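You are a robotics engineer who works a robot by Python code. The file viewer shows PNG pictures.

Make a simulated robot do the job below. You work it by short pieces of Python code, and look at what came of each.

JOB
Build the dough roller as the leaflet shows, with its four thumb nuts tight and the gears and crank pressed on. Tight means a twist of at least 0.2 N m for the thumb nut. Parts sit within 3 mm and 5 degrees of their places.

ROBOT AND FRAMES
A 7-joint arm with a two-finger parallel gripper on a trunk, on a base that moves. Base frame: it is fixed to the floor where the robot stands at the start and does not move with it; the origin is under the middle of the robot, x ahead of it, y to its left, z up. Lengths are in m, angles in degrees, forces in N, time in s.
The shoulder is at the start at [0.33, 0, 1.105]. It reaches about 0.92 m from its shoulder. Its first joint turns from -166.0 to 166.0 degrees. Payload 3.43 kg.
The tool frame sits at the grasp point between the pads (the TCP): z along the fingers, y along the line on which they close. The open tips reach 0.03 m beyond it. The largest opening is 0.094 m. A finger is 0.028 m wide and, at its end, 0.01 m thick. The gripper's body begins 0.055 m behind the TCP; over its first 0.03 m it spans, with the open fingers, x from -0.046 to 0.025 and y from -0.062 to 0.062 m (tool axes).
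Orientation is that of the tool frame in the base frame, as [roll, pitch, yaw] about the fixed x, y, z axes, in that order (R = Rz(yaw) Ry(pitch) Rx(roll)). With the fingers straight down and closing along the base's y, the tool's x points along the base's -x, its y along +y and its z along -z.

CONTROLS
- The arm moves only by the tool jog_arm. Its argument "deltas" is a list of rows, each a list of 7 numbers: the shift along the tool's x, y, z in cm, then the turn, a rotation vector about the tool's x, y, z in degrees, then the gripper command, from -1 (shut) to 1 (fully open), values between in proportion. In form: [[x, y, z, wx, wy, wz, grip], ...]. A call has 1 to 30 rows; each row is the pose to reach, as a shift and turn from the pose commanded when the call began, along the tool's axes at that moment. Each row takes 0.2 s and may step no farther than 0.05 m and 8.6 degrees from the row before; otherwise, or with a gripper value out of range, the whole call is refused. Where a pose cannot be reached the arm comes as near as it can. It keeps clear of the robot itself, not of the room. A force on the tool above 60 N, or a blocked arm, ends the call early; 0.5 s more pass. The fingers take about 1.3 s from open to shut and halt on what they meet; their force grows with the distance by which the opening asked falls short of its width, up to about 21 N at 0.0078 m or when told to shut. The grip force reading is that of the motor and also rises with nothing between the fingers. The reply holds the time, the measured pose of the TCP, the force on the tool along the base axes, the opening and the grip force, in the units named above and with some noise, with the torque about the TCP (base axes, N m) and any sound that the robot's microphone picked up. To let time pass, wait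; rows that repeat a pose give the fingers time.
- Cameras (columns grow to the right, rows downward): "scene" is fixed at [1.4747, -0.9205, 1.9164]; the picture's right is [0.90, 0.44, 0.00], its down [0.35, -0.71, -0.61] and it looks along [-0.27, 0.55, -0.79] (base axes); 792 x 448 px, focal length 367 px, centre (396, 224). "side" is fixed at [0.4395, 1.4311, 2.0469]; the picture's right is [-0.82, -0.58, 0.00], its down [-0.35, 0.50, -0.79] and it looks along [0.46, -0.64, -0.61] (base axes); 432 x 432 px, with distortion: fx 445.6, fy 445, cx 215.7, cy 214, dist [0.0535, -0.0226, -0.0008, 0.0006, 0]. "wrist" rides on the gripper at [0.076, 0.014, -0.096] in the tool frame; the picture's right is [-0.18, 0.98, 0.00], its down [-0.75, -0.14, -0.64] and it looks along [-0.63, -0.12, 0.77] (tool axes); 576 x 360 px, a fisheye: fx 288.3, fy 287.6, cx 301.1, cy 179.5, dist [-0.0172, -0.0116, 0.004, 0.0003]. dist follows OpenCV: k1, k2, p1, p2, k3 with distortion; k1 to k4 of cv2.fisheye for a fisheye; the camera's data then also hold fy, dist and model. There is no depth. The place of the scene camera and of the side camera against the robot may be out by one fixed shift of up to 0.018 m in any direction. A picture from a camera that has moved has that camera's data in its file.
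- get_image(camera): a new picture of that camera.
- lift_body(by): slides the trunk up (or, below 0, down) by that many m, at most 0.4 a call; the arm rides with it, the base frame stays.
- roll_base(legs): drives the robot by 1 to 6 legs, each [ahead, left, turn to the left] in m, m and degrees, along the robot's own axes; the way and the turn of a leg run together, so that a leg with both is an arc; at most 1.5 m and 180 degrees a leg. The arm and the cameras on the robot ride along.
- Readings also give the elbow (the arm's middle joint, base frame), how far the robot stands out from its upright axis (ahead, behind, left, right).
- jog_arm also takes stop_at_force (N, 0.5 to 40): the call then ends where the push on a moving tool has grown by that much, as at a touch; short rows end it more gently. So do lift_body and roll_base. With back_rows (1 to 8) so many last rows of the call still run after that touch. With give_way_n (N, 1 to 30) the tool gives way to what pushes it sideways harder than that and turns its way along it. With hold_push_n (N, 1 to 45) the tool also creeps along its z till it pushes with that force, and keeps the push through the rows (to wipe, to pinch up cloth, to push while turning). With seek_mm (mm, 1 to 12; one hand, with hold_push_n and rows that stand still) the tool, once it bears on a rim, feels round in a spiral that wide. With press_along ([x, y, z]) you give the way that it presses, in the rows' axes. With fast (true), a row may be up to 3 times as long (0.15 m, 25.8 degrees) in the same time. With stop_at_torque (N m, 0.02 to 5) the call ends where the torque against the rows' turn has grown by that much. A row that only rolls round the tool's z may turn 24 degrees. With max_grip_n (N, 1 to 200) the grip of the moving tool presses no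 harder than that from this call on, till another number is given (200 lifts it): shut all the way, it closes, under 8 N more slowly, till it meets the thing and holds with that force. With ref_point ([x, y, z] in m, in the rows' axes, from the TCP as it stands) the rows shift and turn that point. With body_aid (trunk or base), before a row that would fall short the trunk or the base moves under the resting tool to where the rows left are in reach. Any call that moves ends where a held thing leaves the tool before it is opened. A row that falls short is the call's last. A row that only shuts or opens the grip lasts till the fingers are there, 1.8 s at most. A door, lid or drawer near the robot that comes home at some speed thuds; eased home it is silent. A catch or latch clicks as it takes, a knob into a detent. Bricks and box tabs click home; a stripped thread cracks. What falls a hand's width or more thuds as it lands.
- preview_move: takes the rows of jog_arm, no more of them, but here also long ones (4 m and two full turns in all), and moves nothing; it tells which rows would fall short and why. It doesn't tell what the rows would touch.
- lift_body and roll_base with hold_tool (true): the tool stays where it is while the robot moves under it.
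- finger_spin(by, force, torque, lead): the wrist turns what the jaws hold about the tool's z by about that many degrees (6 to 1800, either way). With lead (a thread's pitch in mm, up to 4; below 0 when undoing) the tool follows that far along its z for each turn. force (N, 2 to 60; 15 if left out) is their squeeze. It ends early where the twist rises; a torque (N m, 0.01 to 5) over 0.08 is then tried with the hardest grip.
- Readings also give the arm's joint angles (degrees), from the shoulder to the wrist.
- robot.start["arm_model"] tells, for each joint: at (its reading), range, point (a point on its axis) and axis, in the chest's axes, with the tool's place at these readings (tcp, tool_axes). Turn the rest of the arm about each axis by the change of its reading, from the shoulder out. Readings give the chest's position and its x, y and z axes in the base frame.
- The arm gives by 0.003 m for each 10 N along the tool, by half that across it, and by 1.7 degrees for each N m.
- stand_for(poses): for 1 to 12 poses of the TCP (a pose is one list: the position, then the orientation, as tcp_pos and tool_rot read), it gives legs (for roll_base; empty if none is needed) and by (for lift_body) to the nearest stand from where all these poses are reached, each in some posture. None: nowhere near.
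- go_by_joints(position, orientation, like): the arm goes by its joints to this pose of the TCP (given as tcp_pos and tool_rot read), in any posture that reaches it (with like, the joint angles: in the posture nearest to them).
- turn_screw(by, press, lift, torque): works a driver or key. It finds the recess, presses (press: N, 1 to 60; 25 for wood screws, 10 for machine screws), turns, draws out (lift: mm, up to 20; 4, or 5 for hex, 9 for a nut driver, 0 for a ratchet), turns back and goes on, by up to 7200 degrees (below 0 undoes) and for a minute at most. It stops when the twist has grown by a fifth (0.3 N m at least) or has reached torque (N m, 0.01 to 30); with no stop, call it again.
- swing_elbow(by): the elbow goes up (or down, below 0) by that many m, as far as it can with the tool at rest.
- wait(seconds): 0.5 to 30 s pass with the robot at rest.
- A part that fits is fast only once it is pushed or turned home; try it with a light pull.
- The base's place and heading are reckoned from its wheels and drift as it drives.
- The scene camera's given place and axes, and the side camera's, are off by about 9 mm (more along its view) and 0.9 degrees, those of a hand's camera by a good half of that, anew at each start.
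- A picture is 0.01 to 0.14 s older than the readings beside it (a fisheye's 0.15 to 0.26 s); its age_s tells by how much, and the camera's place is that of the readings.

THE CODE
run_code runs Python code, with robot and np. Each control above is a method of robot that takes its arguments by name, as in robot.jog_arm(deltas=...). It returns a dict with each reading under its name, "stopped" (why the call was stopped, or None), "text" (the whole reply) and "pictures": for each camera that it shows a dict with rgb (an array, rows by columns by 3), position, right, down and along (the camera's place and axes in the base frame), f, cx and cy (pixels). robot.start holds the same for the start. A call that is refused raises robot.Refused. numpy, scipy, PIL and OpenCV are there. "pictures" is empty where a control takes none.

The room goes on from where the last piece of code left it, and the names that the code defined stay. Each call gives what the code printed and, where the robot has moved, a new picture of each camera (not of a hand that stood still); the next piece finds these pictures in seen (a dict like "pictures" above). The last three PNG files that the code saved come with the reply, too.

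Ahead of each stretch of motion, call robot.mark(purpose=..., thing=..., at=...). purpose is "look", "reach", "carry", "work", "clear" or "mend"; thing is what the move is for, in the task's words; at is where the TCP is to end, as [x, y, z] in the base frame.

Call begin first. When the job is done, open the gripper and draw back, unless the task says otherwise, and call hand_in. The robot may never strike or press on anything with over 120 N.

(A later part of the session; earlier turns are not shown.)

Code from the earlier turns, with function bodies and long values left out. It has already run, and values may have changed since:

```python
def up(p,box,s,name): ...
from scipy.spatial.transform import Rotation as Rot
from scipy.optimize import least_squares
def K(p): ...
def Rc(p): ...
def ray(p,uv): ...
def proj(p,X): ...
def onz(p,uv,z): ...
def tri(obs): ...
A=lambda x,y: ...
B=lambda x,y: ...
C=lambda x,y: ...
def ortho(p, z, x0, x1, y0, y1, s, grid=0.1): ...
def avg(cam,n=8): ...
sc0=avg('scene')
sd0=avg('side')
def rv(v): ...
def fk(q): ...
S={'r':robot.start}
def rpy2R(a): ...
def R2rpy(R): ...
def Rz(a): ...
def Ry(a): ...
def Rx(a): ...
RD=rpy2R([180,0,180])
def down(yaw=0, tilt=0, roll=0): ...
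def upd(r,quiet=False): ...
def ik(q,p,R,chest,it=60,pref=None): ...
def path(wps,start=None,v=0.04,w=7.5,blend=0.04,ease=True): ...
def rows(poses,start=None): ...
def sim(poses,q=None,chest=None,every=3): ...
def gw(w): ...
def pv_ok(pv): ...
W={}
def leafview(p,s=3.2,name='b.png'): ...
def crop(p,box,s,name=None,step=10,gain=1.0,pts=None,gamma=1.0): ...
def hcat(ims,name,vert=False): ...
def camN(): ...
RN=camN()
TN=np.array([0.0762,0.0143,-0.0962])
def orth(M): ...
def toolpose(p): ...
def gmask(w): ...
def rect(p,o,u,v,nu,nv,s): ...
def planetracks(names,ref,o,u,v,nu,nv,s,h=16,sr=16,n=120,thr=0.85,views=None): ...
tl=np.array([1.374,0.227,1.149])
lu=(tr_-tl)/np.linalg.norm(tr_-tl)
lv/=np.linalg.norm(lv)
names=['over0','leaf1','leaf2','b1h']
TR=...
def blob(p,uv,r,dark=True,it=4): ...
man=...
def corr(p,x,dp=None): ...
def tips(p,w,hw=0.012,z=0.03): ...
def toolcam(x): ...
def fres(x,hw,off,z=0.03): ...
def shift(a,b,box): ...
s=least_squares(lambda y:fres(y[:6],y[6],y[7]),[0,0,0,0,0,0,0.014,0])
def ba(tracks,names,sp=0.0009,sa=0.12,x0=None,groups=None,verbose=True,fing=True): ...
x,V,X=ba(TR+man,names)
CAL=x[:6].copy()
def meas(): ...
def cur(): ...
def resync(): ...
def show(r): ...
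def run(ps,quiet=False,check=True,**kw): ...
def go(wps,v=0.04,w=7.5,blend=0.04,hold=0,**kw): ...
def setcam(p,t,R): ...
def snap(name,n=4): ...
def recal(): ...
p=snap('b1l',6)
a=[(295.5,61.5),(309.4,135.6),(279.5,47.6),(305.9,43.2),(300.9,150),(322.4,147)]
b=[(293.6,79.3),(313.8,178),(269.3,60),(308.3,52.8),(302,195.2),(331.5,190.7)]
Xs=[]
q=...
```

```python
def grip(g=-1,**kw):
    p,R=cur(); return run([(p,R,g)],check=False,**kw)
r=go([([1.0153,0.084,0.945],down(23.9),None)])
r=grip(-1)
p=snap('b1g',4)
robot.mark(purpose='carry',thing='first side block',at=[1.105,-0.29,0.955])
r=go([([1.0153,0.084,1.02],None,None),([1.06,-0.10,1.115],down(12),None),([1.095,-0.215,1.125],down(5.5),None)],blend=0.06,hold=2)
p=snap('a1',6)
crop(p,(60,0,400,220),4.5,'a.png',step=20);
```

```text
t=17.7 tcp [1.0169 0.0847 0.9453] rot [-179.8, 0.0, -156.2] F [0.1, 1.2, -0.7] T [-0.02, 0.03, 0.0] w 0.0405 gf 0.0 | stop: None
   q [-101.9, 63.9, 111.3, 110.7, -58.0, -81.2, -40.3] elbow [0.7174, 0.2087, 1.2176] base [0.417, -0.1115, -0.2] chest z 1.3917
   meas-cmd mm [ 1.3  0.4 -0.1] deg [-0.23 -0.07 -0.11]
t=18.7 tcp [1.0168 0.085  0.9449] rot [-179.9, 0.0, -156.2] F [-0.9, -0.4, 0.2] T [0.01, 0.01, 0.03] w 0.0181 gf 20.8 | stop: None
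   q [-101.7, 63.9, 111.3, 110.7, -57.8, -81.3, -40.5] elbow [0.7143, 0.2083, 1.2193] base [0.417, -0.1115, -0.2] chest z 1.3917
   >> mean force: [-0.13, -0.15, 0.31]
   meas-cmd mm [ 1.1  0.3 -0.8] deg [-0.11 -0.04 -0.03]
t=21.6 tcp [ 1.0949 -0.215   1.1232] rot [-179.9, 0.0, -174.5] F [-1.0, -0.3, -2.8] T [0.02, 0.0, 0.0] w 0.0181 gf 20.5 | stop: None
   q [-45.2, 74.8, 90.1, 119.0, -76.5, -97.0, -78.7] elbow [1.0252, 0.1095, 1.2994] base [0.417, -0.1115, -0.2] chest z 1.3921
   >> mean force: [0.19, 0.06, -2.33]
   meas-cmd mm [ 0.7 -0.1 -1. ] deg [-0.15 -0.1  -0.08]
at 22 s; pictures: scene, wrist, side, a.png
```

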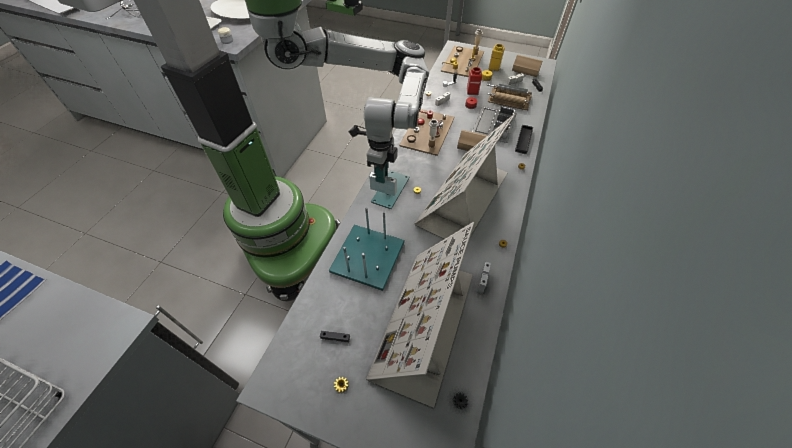

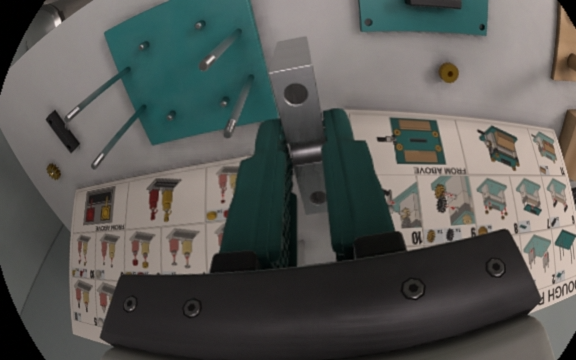

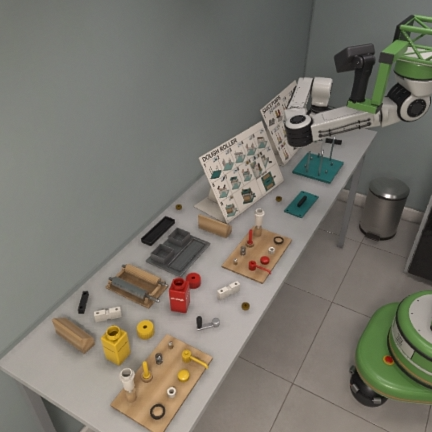

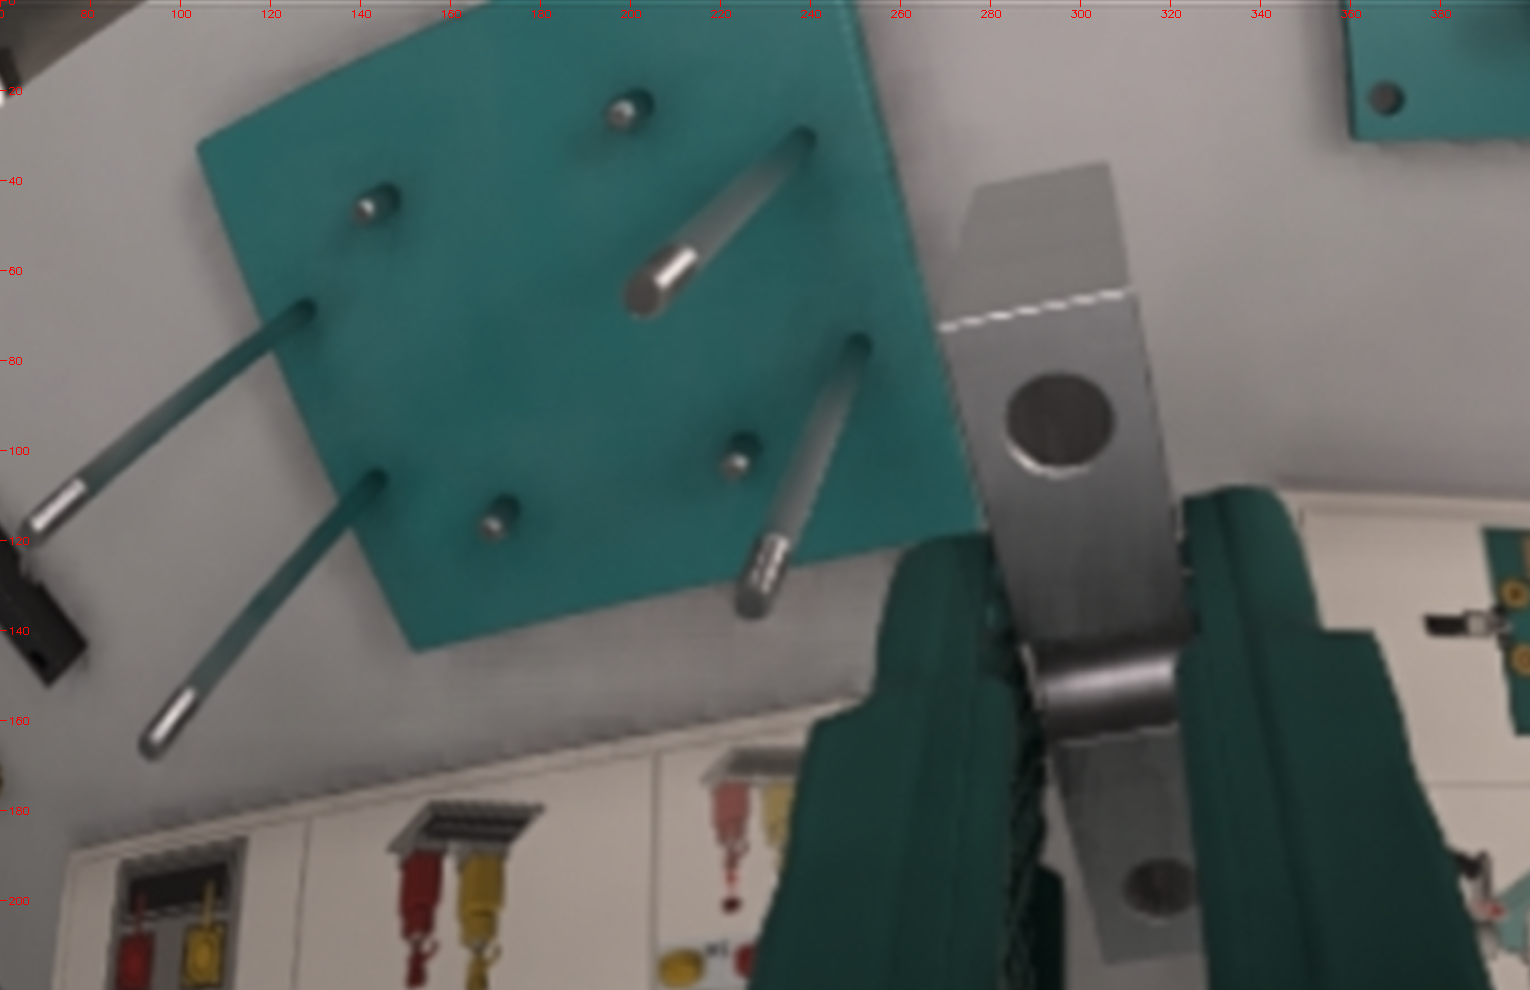

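```python
p=W['a1']
def tiles(p,cs,r=12,s=12,name='a.png',ncol=5,pts=None,**kw):
    ims=[crop(p,(round(u)-r,round(v)-r,round(u)+r,round(v)+r),s,step=5,pts=pts,**kw) for u,v in cs]
    return hcat([hcat(ims[i:i+ncol],None) for i in range(0,len(ims),ncol)],name,True)
tiles(p,[(203,66),(227,133),(67,118),(94,166),(238,31),(250,77),(127,69),(143,107),(199,25),(143,45),(224,102),(170,115),(104,32),(152,144),(295,93)],r=13,gamma=.8);
```

```text
at 22 s; pictures: a.png
```

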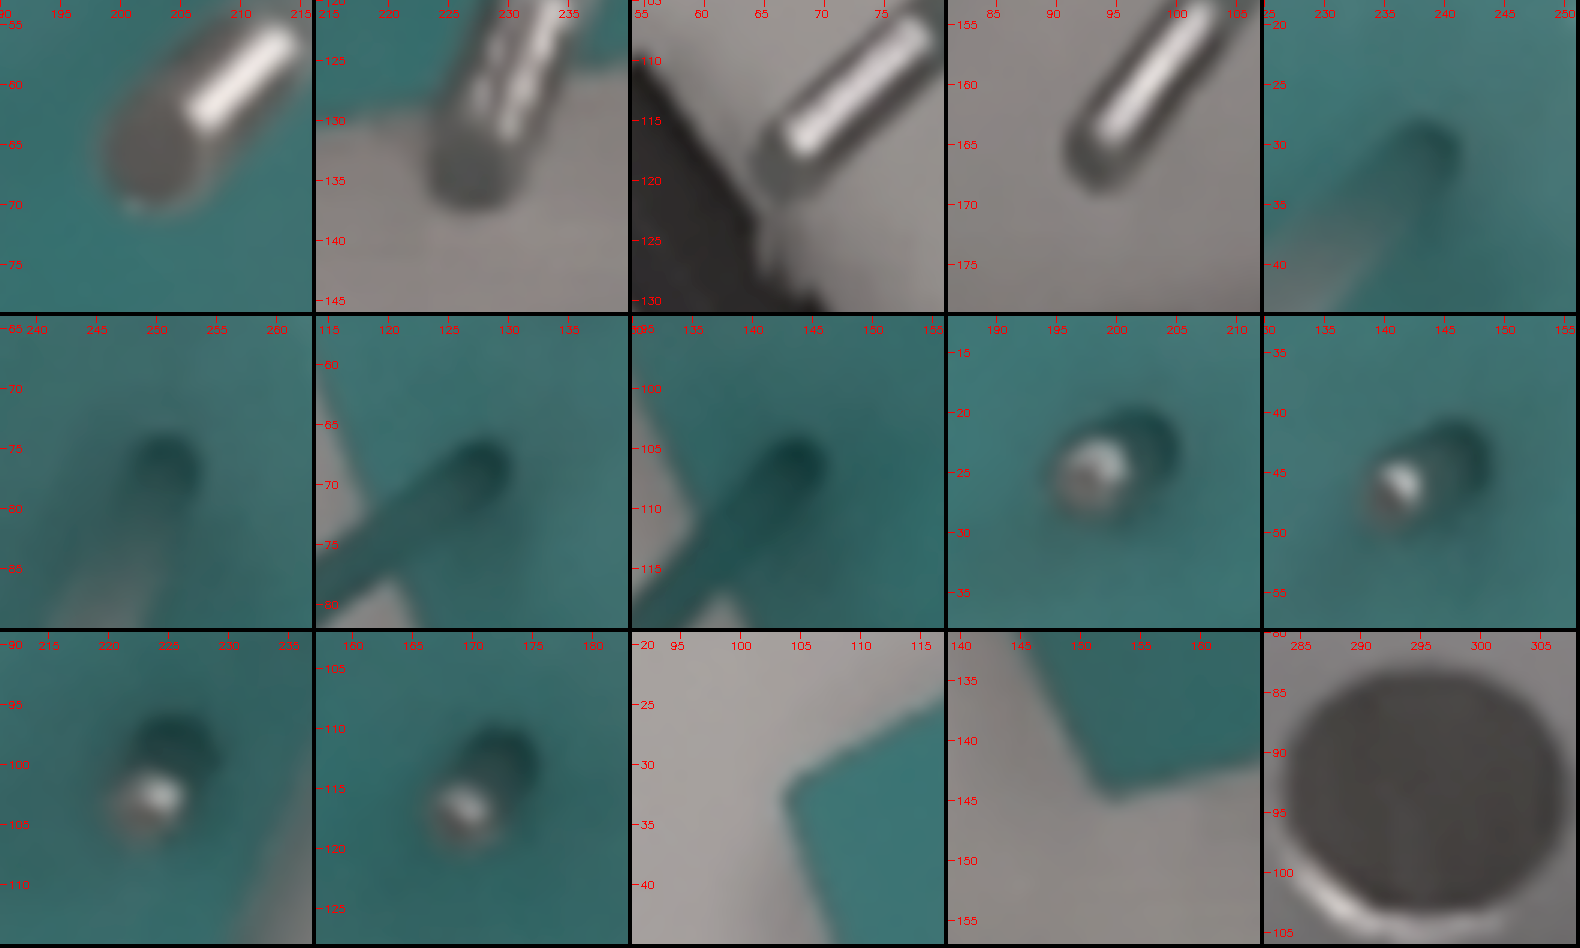

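```python
def bmodel(d):
    a,b,H,c,e,A_,B_=d; M={}
    for sx,nx in((-1,'n'),(1,'f')):
        for sy,ny in((1,'l'),(-1,'r')):
            M['tip'+nx+ny]=[sx*a,sy*b,H];M['foot'+nx+ny]=[sx*a,sy*b,0];M['pin'+nx+ny]=[sx*c,sy*e,0];M['cor'+nx+ny]=[sx*A_,sy*B_,0]
    return {k:np.array(v,float) for k,v in M.items()}
OB={'a1':dict(tipnl=(202.8,66.1),tipfl=(226.9,134.3),tipnr=(66.7,118.8),tipfr=(93.6,166),footnl=(238.2,31.1),footfl=(250.6,76.8),footnr=(127.6,69),footfr=(143.4,106.8),
  pinnl=(201.6,23.2),pinnr=(145.8,44),pinfl=(225.4,99.3),pinfr=(172.3,113),cornr=(103.2,32.2),corfr=(152.2,145.3)),
 'over0':dict(footnl=(114.3,123),footfl=(124.4,139.5),footnr=(83.8,139.4),footfr=(93,154.3),cornl=(110.3,100.8),cornr=(71.8,125),corfl=(139,152),corfr=(101.3,169.5),tipnl=(91.3,149.3),tipfl=(103,167.5),tipnr=(62.2,164.8),tipfr=(73,180.3))}
def bres(pose,d,names):
    M=bmodel(d);R=Rz(pose[3])@(rv(np.radians([pose[4],pose[5],0])) if len(pose)>4 else np.eye(3))
    return np.concatenate([(proj(W[n],np.array([pose[:3]+R@M[k] for k in OB[n]]))-np.array(list(OB[n].values()))).ravel() for n in names])
d0=[0.029,0.08,0.135,0.06,0.04,0.093,0.1]
s=least_squares(lambda y:bres(y[:4],y[4:],['a1','over0']),[1.11,-0.37,0.885,5.5]+d0,x_scale=[1,1,1,1000]+[1]*7); print(s.x,np.std(s.fun))
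for b in(0.079,0.08,0.081):
    s=least_squares(lambda y:bres(y[:6],np.r_[y[6],b,y[7:]],['a1']),[1.11,-0.37,0.885,5.5,0,0]+d0[:1]+d0[2:],x_scale=[1,1,1,1000,1000,1000]+[1]*6); print(b,s.x,np.std(s.fun))
hcat([crop(W['b1g'],(255,30,345,225),5),crop(W['a1'],(255,30,345,225),5)],'a.png');
```

```text
[ 1.1104 -0.3653  0.8735  5.1059  0.0306  0.0813  0.1395  0.0532  0.0409  0.0948  0.0996] 0.635134511572793
0.079 [ 1.107  -0.36    0.8858  5.1742  0.3303  0.4256  0.0297  0.1338  0.0513  0.0396  0.0925  0.096 ] 0.16835857880173025
0.08 [ 1.1081 -0.3619  0.8816  5.1742  0.3303  0.4256  0.03    0.1355  0.052   0.0401  0.0937  0.0972] 0.16835857936446208
0.081 [ 1.1091 -0.3638  0.8774  5.1742  0.3303  0.4256  0.0304  0.1372  0.0526  0.0406  0.0949  0.0984] 0.1683585792317777
at 22 s; pictures: a.png
```

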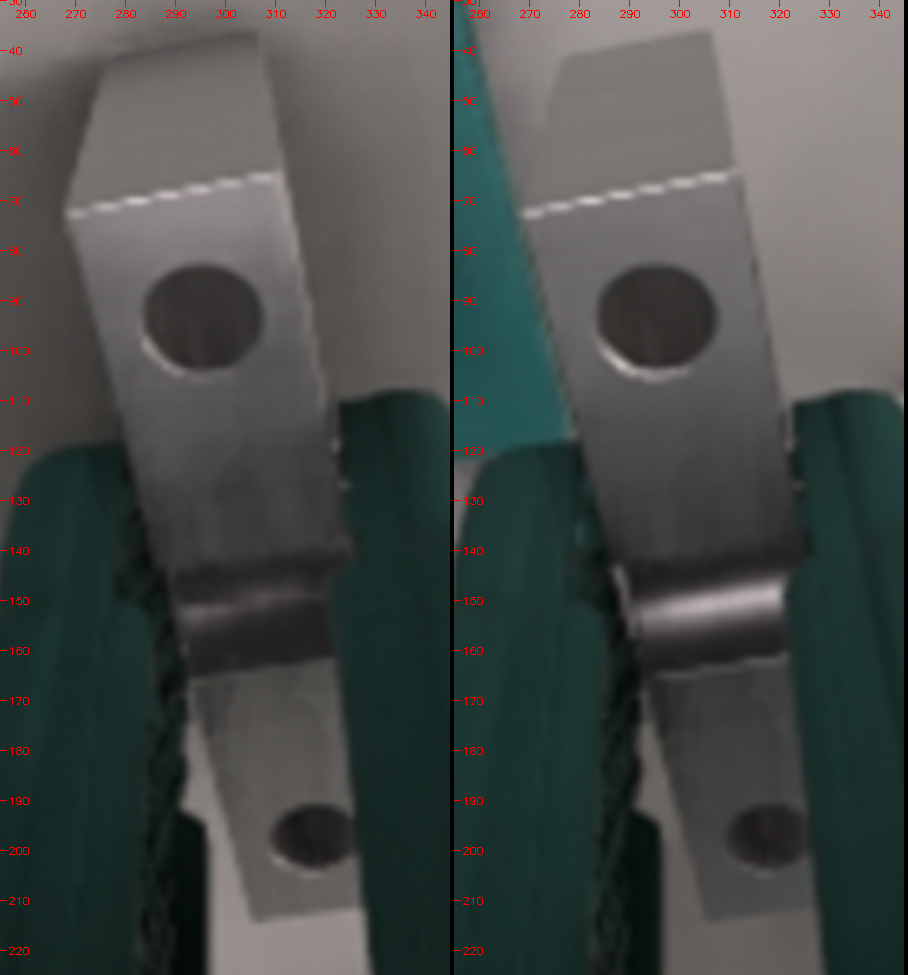

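```python
BD=np.array([0.03,0.08,0.1355,0.052,0.040,0.0935,0.0972])
def fitpart(q,pts,uv,x0,free=(0,1,2,3,4,5),R0=np.eye(3),prior=None):
    pts=np.array(pts,float);uv=np.array(uv,float);x0=np.array(x0,float);free=list(free)
    def full(y): x=x0.copy();x[free]=y;return x
    def f(y):
        x=full(y); r=(proj(q,pts@(rv(np.radians(x[3:]))@R0).T+x[:3])-uv).ravel()
        return r if prior is None else np.r_[r,((x-x0)/np.array(prior))[free]*0.3]
    s=least_squares(f,x0[free],x_scale=np.array([1,1,1,1000,1000,1000])[free]); x=full(s.x)
    return x,rv(np.radians(x[3:]))@R0,s.fun
tc=toolcam(CAL)
# part frame: x away from the camera, y left, z up  (tool frame turned by RD)
uv=[(295.3,93.3),(317.8,197),(267.8,72.8),(311.8,64.3),(305.3,214.5),(276.3,41.3),(306.5,35.8)]
def blk(L,T,h): return [(-.03,0,0),(.03,0,0),(-L,-T,0),(-L,T,0),(L,-T,0),(-L,-T,-h),(-L,T,-h)]
s=least_squares(lambda y:fitpart(tc,blk(*y),uv,[0,0,0.022,0,0,0],R0=RD)[2],[0.042,0.009,0.06],diff_step=1e-3);print(s.x)
for dims in(s.x,[0.042,0.009,0.06]):
  for free in((0,1,2,3,4,5),(0,1,2,5)):
    xx,Rb,e=fitpart(tc,blk(*dims),uv,[0,0,0.022,0,0,0],free,R0=RD); print(xx,e.round(1))
man2=[dict(b1h=u,b1l=v) for u,v in zip(a if False else [(295.6,61.5),(309.5,135.6),(279.6,47.6),(306,43.2),(301,150),(322.5,147)],[(293.6,79.3),(313.8,178),(269.3,60),(308.3,52.8),(302,195.2),(331.5,190.7)])]
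TR2=[]
nm2=['over0','leaf1','leaf2','b1h','b1l','a1']
for ref in('leaf2','a1','b1l'):
    TR2+=planetracks(nm2,ref,tl-0.04*lu-0.04*lv,lu,lv,720,540,0.0007,h=16,sr=30)
man3=[{'a1':OB['a1'][k],'over0':OB['over0'][k]} for k in OB['over0'] if k in OB['a1']]
print(len(TR2))
x,V,X=ba(TR+TR2+man+man2+man3,nm2,x0=CAL)
```

```text
[0.0414 0.0089 0.0605]
[-0.0025  0.0002  0.0216  0.4605  0.236  -0.2002] [ 0.   0.2  0.1  0.3 -0.1 -0.1  0.1 -0.2 -0.1 -0.4  0.2  0.2 -0.2 -0.1]
[-0.0025  0.0001  0.0217  0.      0.     -0.3192] [-0.3  0.1  0.1  0.4 -0.4 -0.2 -0.3 -0.3 -0.  -0.3  0.9  0.4  0.5  0.1]
[-0.0033  0.0001  0.0227  0.4061  0.2894 -0.1773] [ 0.2  0.9 -0.  -0.  -0.1 -0.4 -0.  -0.4 -0.  -0.2  0.1  0.2 -0.1 -0.1]
[-0.0033  0.      0.0227  0.      0.     -0.2865] [-0.1  0.8 -0.   0.1 -0.3 -0.6 -0.4 -0.6  0.  -0.1  0.8  0.5  0.4  0.2]
180
dt mm [-4.1597 -3.997   6.6654] +- [0.5712 0.2965 1.0148] drot [-0.4619  0.131   0.1938] +- [0.0996 0.1576 0.0971] fing [-0.3318  1.2478 -1.6169] cost 184.02105772731338
over0 176 med px 0.07 [0.84 0.94 0.12] [ 0.03 -0.05  0.02]
leaf1 149 med px 0.03 [-2.38 -0.94  2.  ] [-0.06  0.11 -0.08]
leaf2 251 med px 0.03 [-0.05 -0.46  0.15] [-0.03 -0.05  0.04]
b1h 58 med px 0.07 [-0.03  0.1   0.04] [ 0.02 -0.01 -0.02]
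b1l 22 med px 0.07 [ 0.04  0.41 -1.26] [0.12 0.08 0.05]
a1 151 med px 0.05 [ 1.58 -0.04 -1.04] [-0.11 -0.03 -0.01]
at 22 s; pictures: none, as the robot has not moved
```

```python
CAL=x[:6].copy(); recal(); tc=toolcam(CAL)
BM=bmodel(BD)
def fitbase(p,ob,x0=None,tilt=0.3,M=None):
    M=M or BM
    x0=np.array(S.get('asm',[1.108,-0.362,0.8816,0,0,5.2]) if x0 is None else x0,float).copy(); x0[3:5]=0
    xx,R,e=fitpart(p,[M[k] for k in ob],list(ob.values()),x0,prior=[1,1,1,tilt,tilt,100])
    print('base',xx,'rms %.2f max %.2f'%(np.std(e[:-6]),np.abs(e[:-6]).max())); return xx,R
xb,Rb=fitbase(W['a1'],OB['a1']); S['asm']=xb
xx,Rh,e=fitpart(tc,blk(0.0415,0.009,0.0605),uv,[0,0,0.022,0,0,0],R0=RD,prior=[1,1,1,.5,.5,2]); print(xx,e.round(1))
S['held']=(xx[:3]+Rh@[0,0,-0.0605],Rh)   # bottom centre of the block, tool frame
def place(pos,R):
    h,Rh=S['held']; Rt=R@Rh.T; return np.array(pos)-Rt@h,Rt
def A2W(v,xb=None):
    xb=S['asm'] if xb is None else xb
    return xb[:3]+rv(np.radians(xb[3:]))@np.array(v,float)
tip=A2W([0,0.08,0.1355]); t,Rt=place(tip+[0,0,0.008],Rz(xb[5])); print(tip,t,R2rpy(Rt))
r=go([(t+[0,0,0.012],Rt,None),(t,Rt,None)],v=0.03,blend=0.015,hold=2)
p=snap('a2',6)
def bpts(p,xb=None,M=None): M=M or BM; return {k:proj(p,A2W(v,xb)) for k,v in M.items()}
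bp=bpts(p); print({k:v.round(1) for k,v in bp.items()})
crop(p,(80,0,380,200),5,'a.png',step=20,pts=list(bp.values()));
```

```text
base [ 1.1084 -0.3626  0.8819  0.1113  0.4121  5.0603] rms 0.17 max 0.38
[-0.0033  0.0001  0.0221  0.6054  0.2267 -0.1151] [ 0.   0.3  0.1  0.3 -0.2 -0.1  0.1 -0.2 -0.1 -0.4  0.2  0.2 -0.  -0.1 -0.   0.   0.   0.4  0.1 -0. ]
[ 1.1023 -0.2831  1.0176] [ 1.099  -0.2838  1.1082] [ 179.3944    0.2261 -175.056 ]
t=23.1 tcp [ 1.1001 -0.2827  1.1082] rot [179.6, 0.5, -175.0] F [-0.4, 0.1, -1.7] T [-0.02, 0.01, -0.01] w 0.0181 gf 21.2 | stop: None
   q [-33.1, 73.6, 90.1, 113.4, -74.4, -96.8, -84.7] elbow [1.0658, 0.0427, 1.2875] base [0.417, -0.1115, -0.2] chest z 1.3919
   >> mean force: [0.07, -0.05, -2.4]
   meas-cmd mm [0.7 1.  0.2] deg [-0.16 -0.21  0.06]
{'tipnl': array([295.2,  53. ]), 'footnl': array([295.4,  21.8]), 'pinnl': array([253.9,  11. ]), 'cornl': array([299.9, -36. ]), 'tipnr': array([101.1, 111.9]), 'footnr': array([162.5,  59.1]), 'pinnr': array([185.8,  31.6]), 'cornr': array([134.3,  17.6]), 'tipfl': array([311.7, 131.8]), 'footfl': array([305.8,  71.7]), 'pinfl': array([275.7,  95.1]), 'corfl': array([328.8, 116.8]), 'tipfr': array([132.5, 168.6]), 'footfr': array([179.3, 101.7]), 'pinfr': array([213.3, 109.2]), 'corfr': array([186.3, 145.1])}
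at 23 s; pictures: scene, wrist, side, a.png
```

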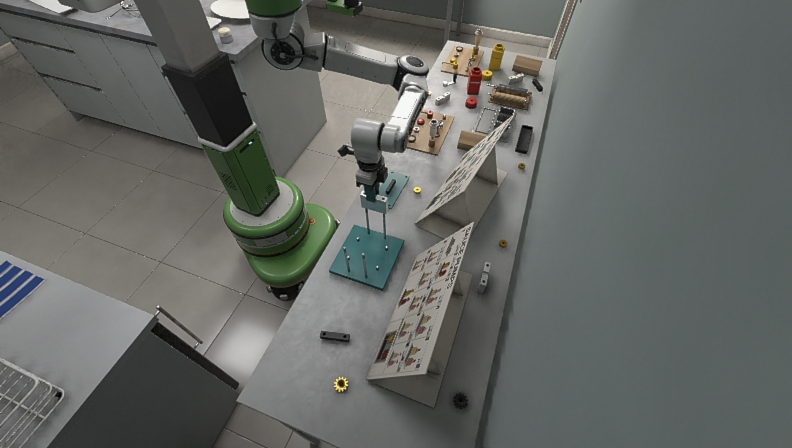

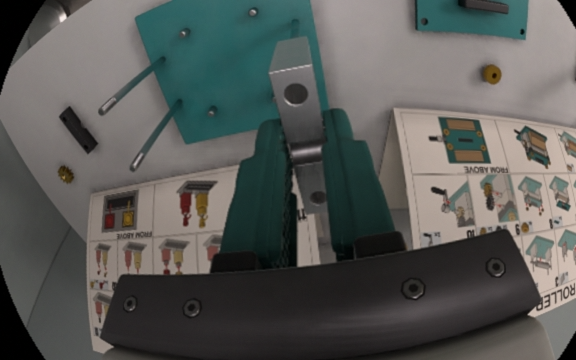

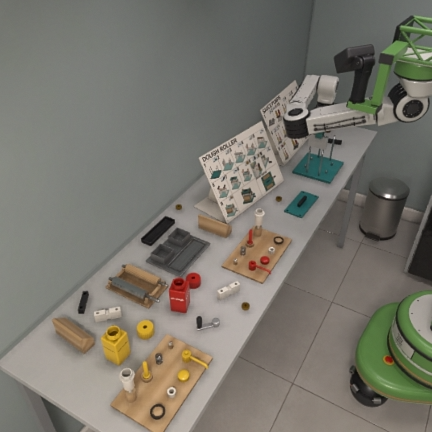

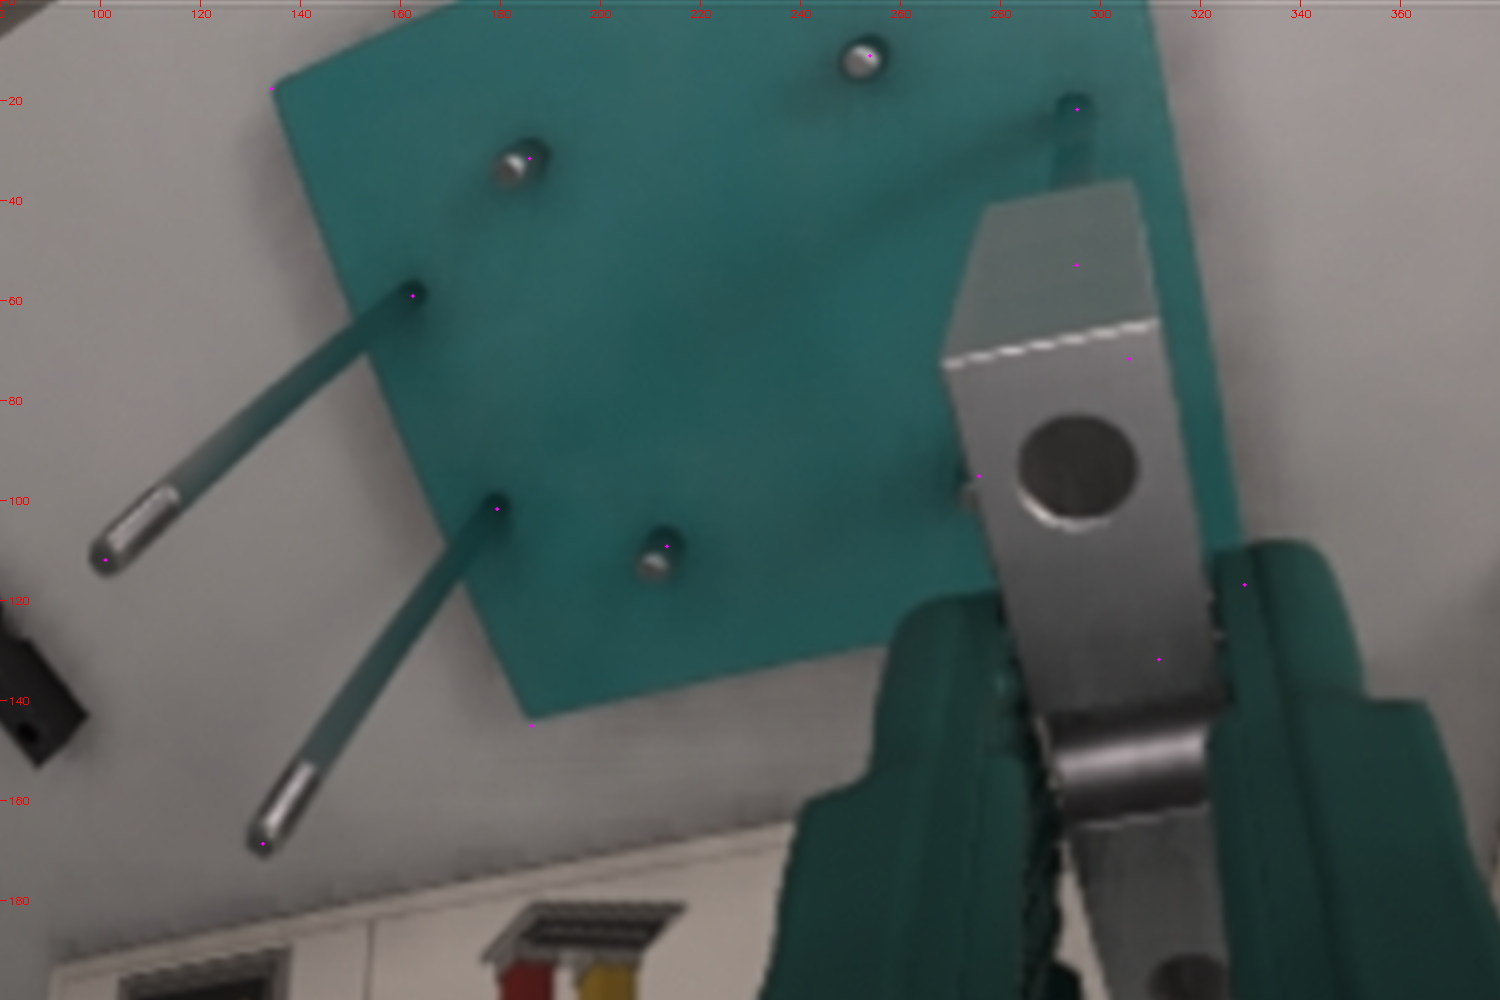

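```python
OB['a2']=dict(tipnr=(101,111.7),tipfr=(132.4,168),footnl=(294.9,21.6),footnr=(162.5,58.7),footfr=(179.2,101),pinnl=(253.5,10.8),pinnr=(185.9,31.3),pinfr=(213.1,108.7),cornr=(134,17.6),corfr=(185.7,144.3))
xb,Rb=fitbase(W['a2'],OB['a2']); S['asm']=xb
tip=A2W([0,0.08,0.1355]); foot=A2W([0,0.08,0])
t1,Rt=place(tip+[0,0,0.003],Rz(xb[5])); t2,_=place(foot*0.5+0.5*np.r_[tip[:2],foot[2]]-[0,0,0.004],Rz(xb[5])); print(t1,t2,cur()[0])
r=go([(t1,Rt,None),(t1-[0,0,0.02],Rt,None)],v=0.005,blend=0,stop_at_force=6)
if not r['stopped']:
    r=go([(t2+[0,0,0.016],Rt,None)],v=0.02)
    r=go([(t2,Rt,None)],v=0.004,stop_at_force=5)
p=snap('a3',4)
crop(p,(130,0,430,220),4,'a.png',step=20,pts=list(bpts(p).values()));
```

```text
base [ 1.1081 -0.3631  0.8811  0.1413  0.5432  4.9966] rms 0.15 max 0.35
[ 1.0991 -0.2844  1.1024] [ 1.0985 -0.2842  0.9599] [ 1.099  -0.2838  1.1082]
t=24.9 tcp [ 1.1001 -0.2829  1.0814] rot [179.5, 0.3, -175.0] F [0.6, 0.2, -3.4] T [-0.02, 0.01, 0.0] w 0.0181 gf 21.0 | stop: None
   q [-33.5, 71.6, 93.1, 112.1, -71.4, -94.5, -83.7] elbow [1.0622, 0.0425, 1.2781] base [0.417, -0.1115, -0.2] chest z 1.3948
   meas-cmd mm [-0.   1.5 -0.4] deg [-0.11 -0.13  0.11]
t=26.7 tcp [ 1.0993 -0.2842  0.975 ] rot [179.6, 0.5, -174.9] F [1.8, -0.1, -1.4] T [-0.05, -0.01, 0.0] w 0.0181 gf 21.2 | stop: None
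   q [-34.5, 64.4, 102.9, 104.9, -61.4, -85.6, -79.9] elbow [1.04, 0.0394, 1.2267] base [0.4171, -0.1115, -0.2] chest z 1.3929
   meas-cmd mm [ 1.1  0.8 -1. ] deg [-0.15 -0.29  0.23]
t=28.6 tcp [ 1.0997 -0.2831  0.9617] rot [179.6, 0.3, -175.1] F [-0.1, -0.5, -1.1] T [-0.04, 0.04, -0.01] w 0.0181 gf 21.5 | stop: stopped in row 6: the force on the tool changed by as much as was asked; the commanded pose now lies on the row's line, as far along as the tool got
   q [-34.6, 63.3, 103.7, 103.5, -60.3, -84.6, -78.9] elbow [1.0389, 0.036, 1.2194] base [0.417, -0.1115, -0.2] chest z 1.3928
   >> stopped in row 6: the force on the tool changed by as much as was asked; the commanded pose now lies on the row's line, as far along as the tool got
   meas-cmd mm [1.  1.8 1.4] deg [-0.15 -0.08  0.08]
   (resynced)
at 29 s; pictures: scene, wrist, side, a.png
```

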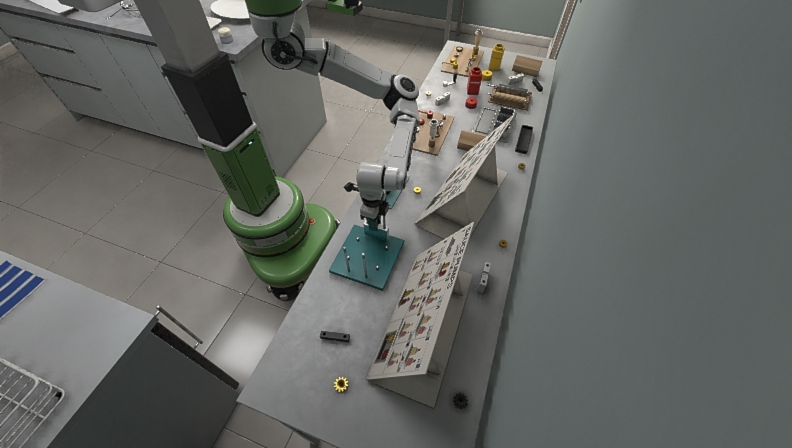

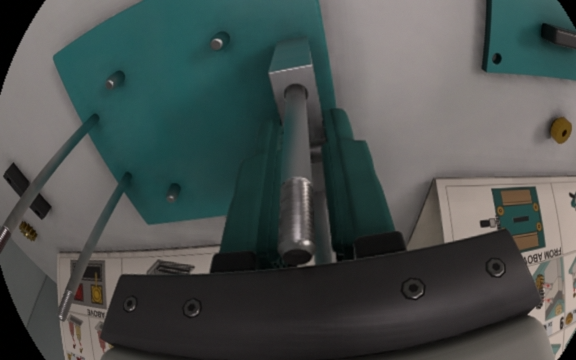

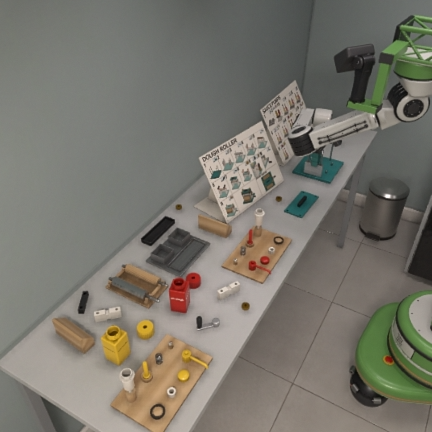

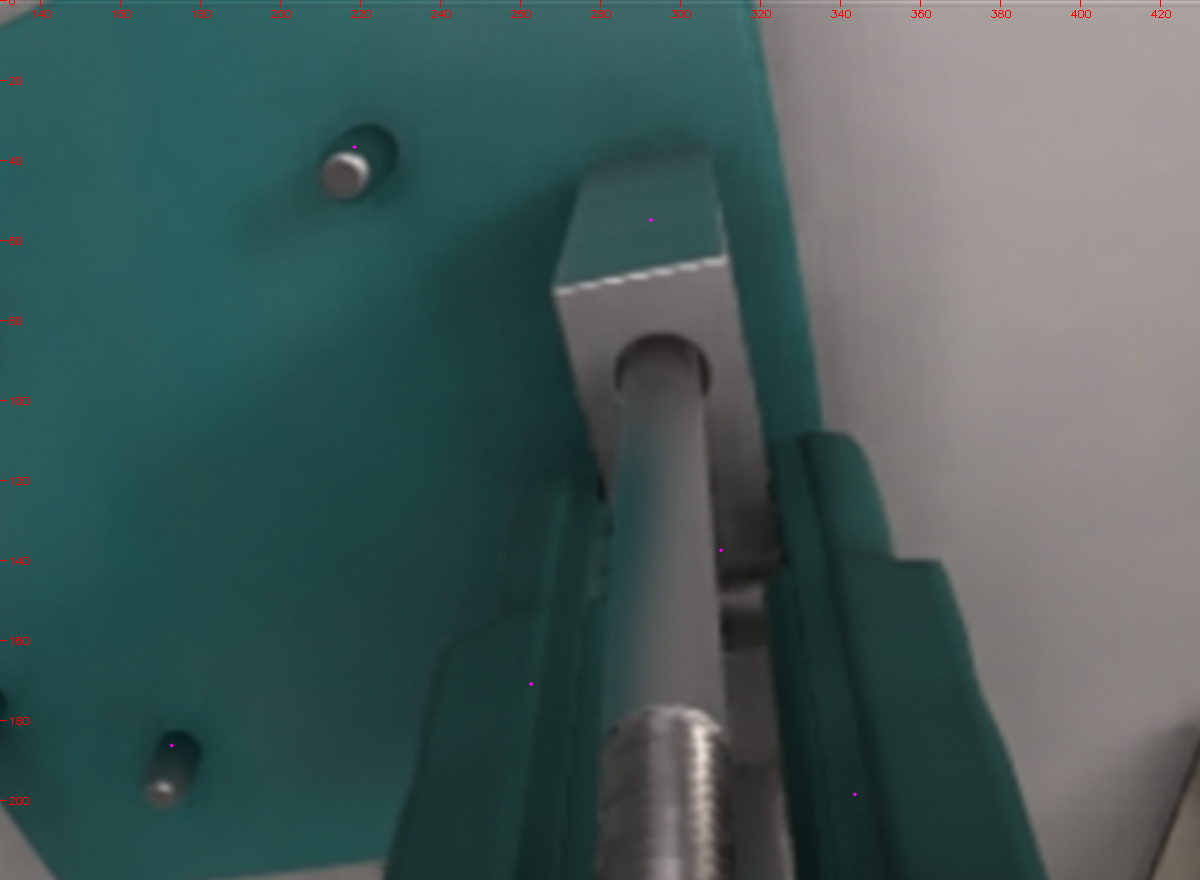

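```python
hcat([crop(W['over0'],(250,0,576,170),5,step=20),crop(W['over0'],(10,110,336,280),5,step=20)],'a.png',True)
hcat([crop(sc0,(395,20,565,190),5,step=10),crop(sc0,(400,180,540,430),4,step=10)],'b.png');
hcat([crop(sd0,(40,200,300,432),5,step=10)],'c.png');
```

```text
at 29 s; pictures: a.png, b.png, c.png
```

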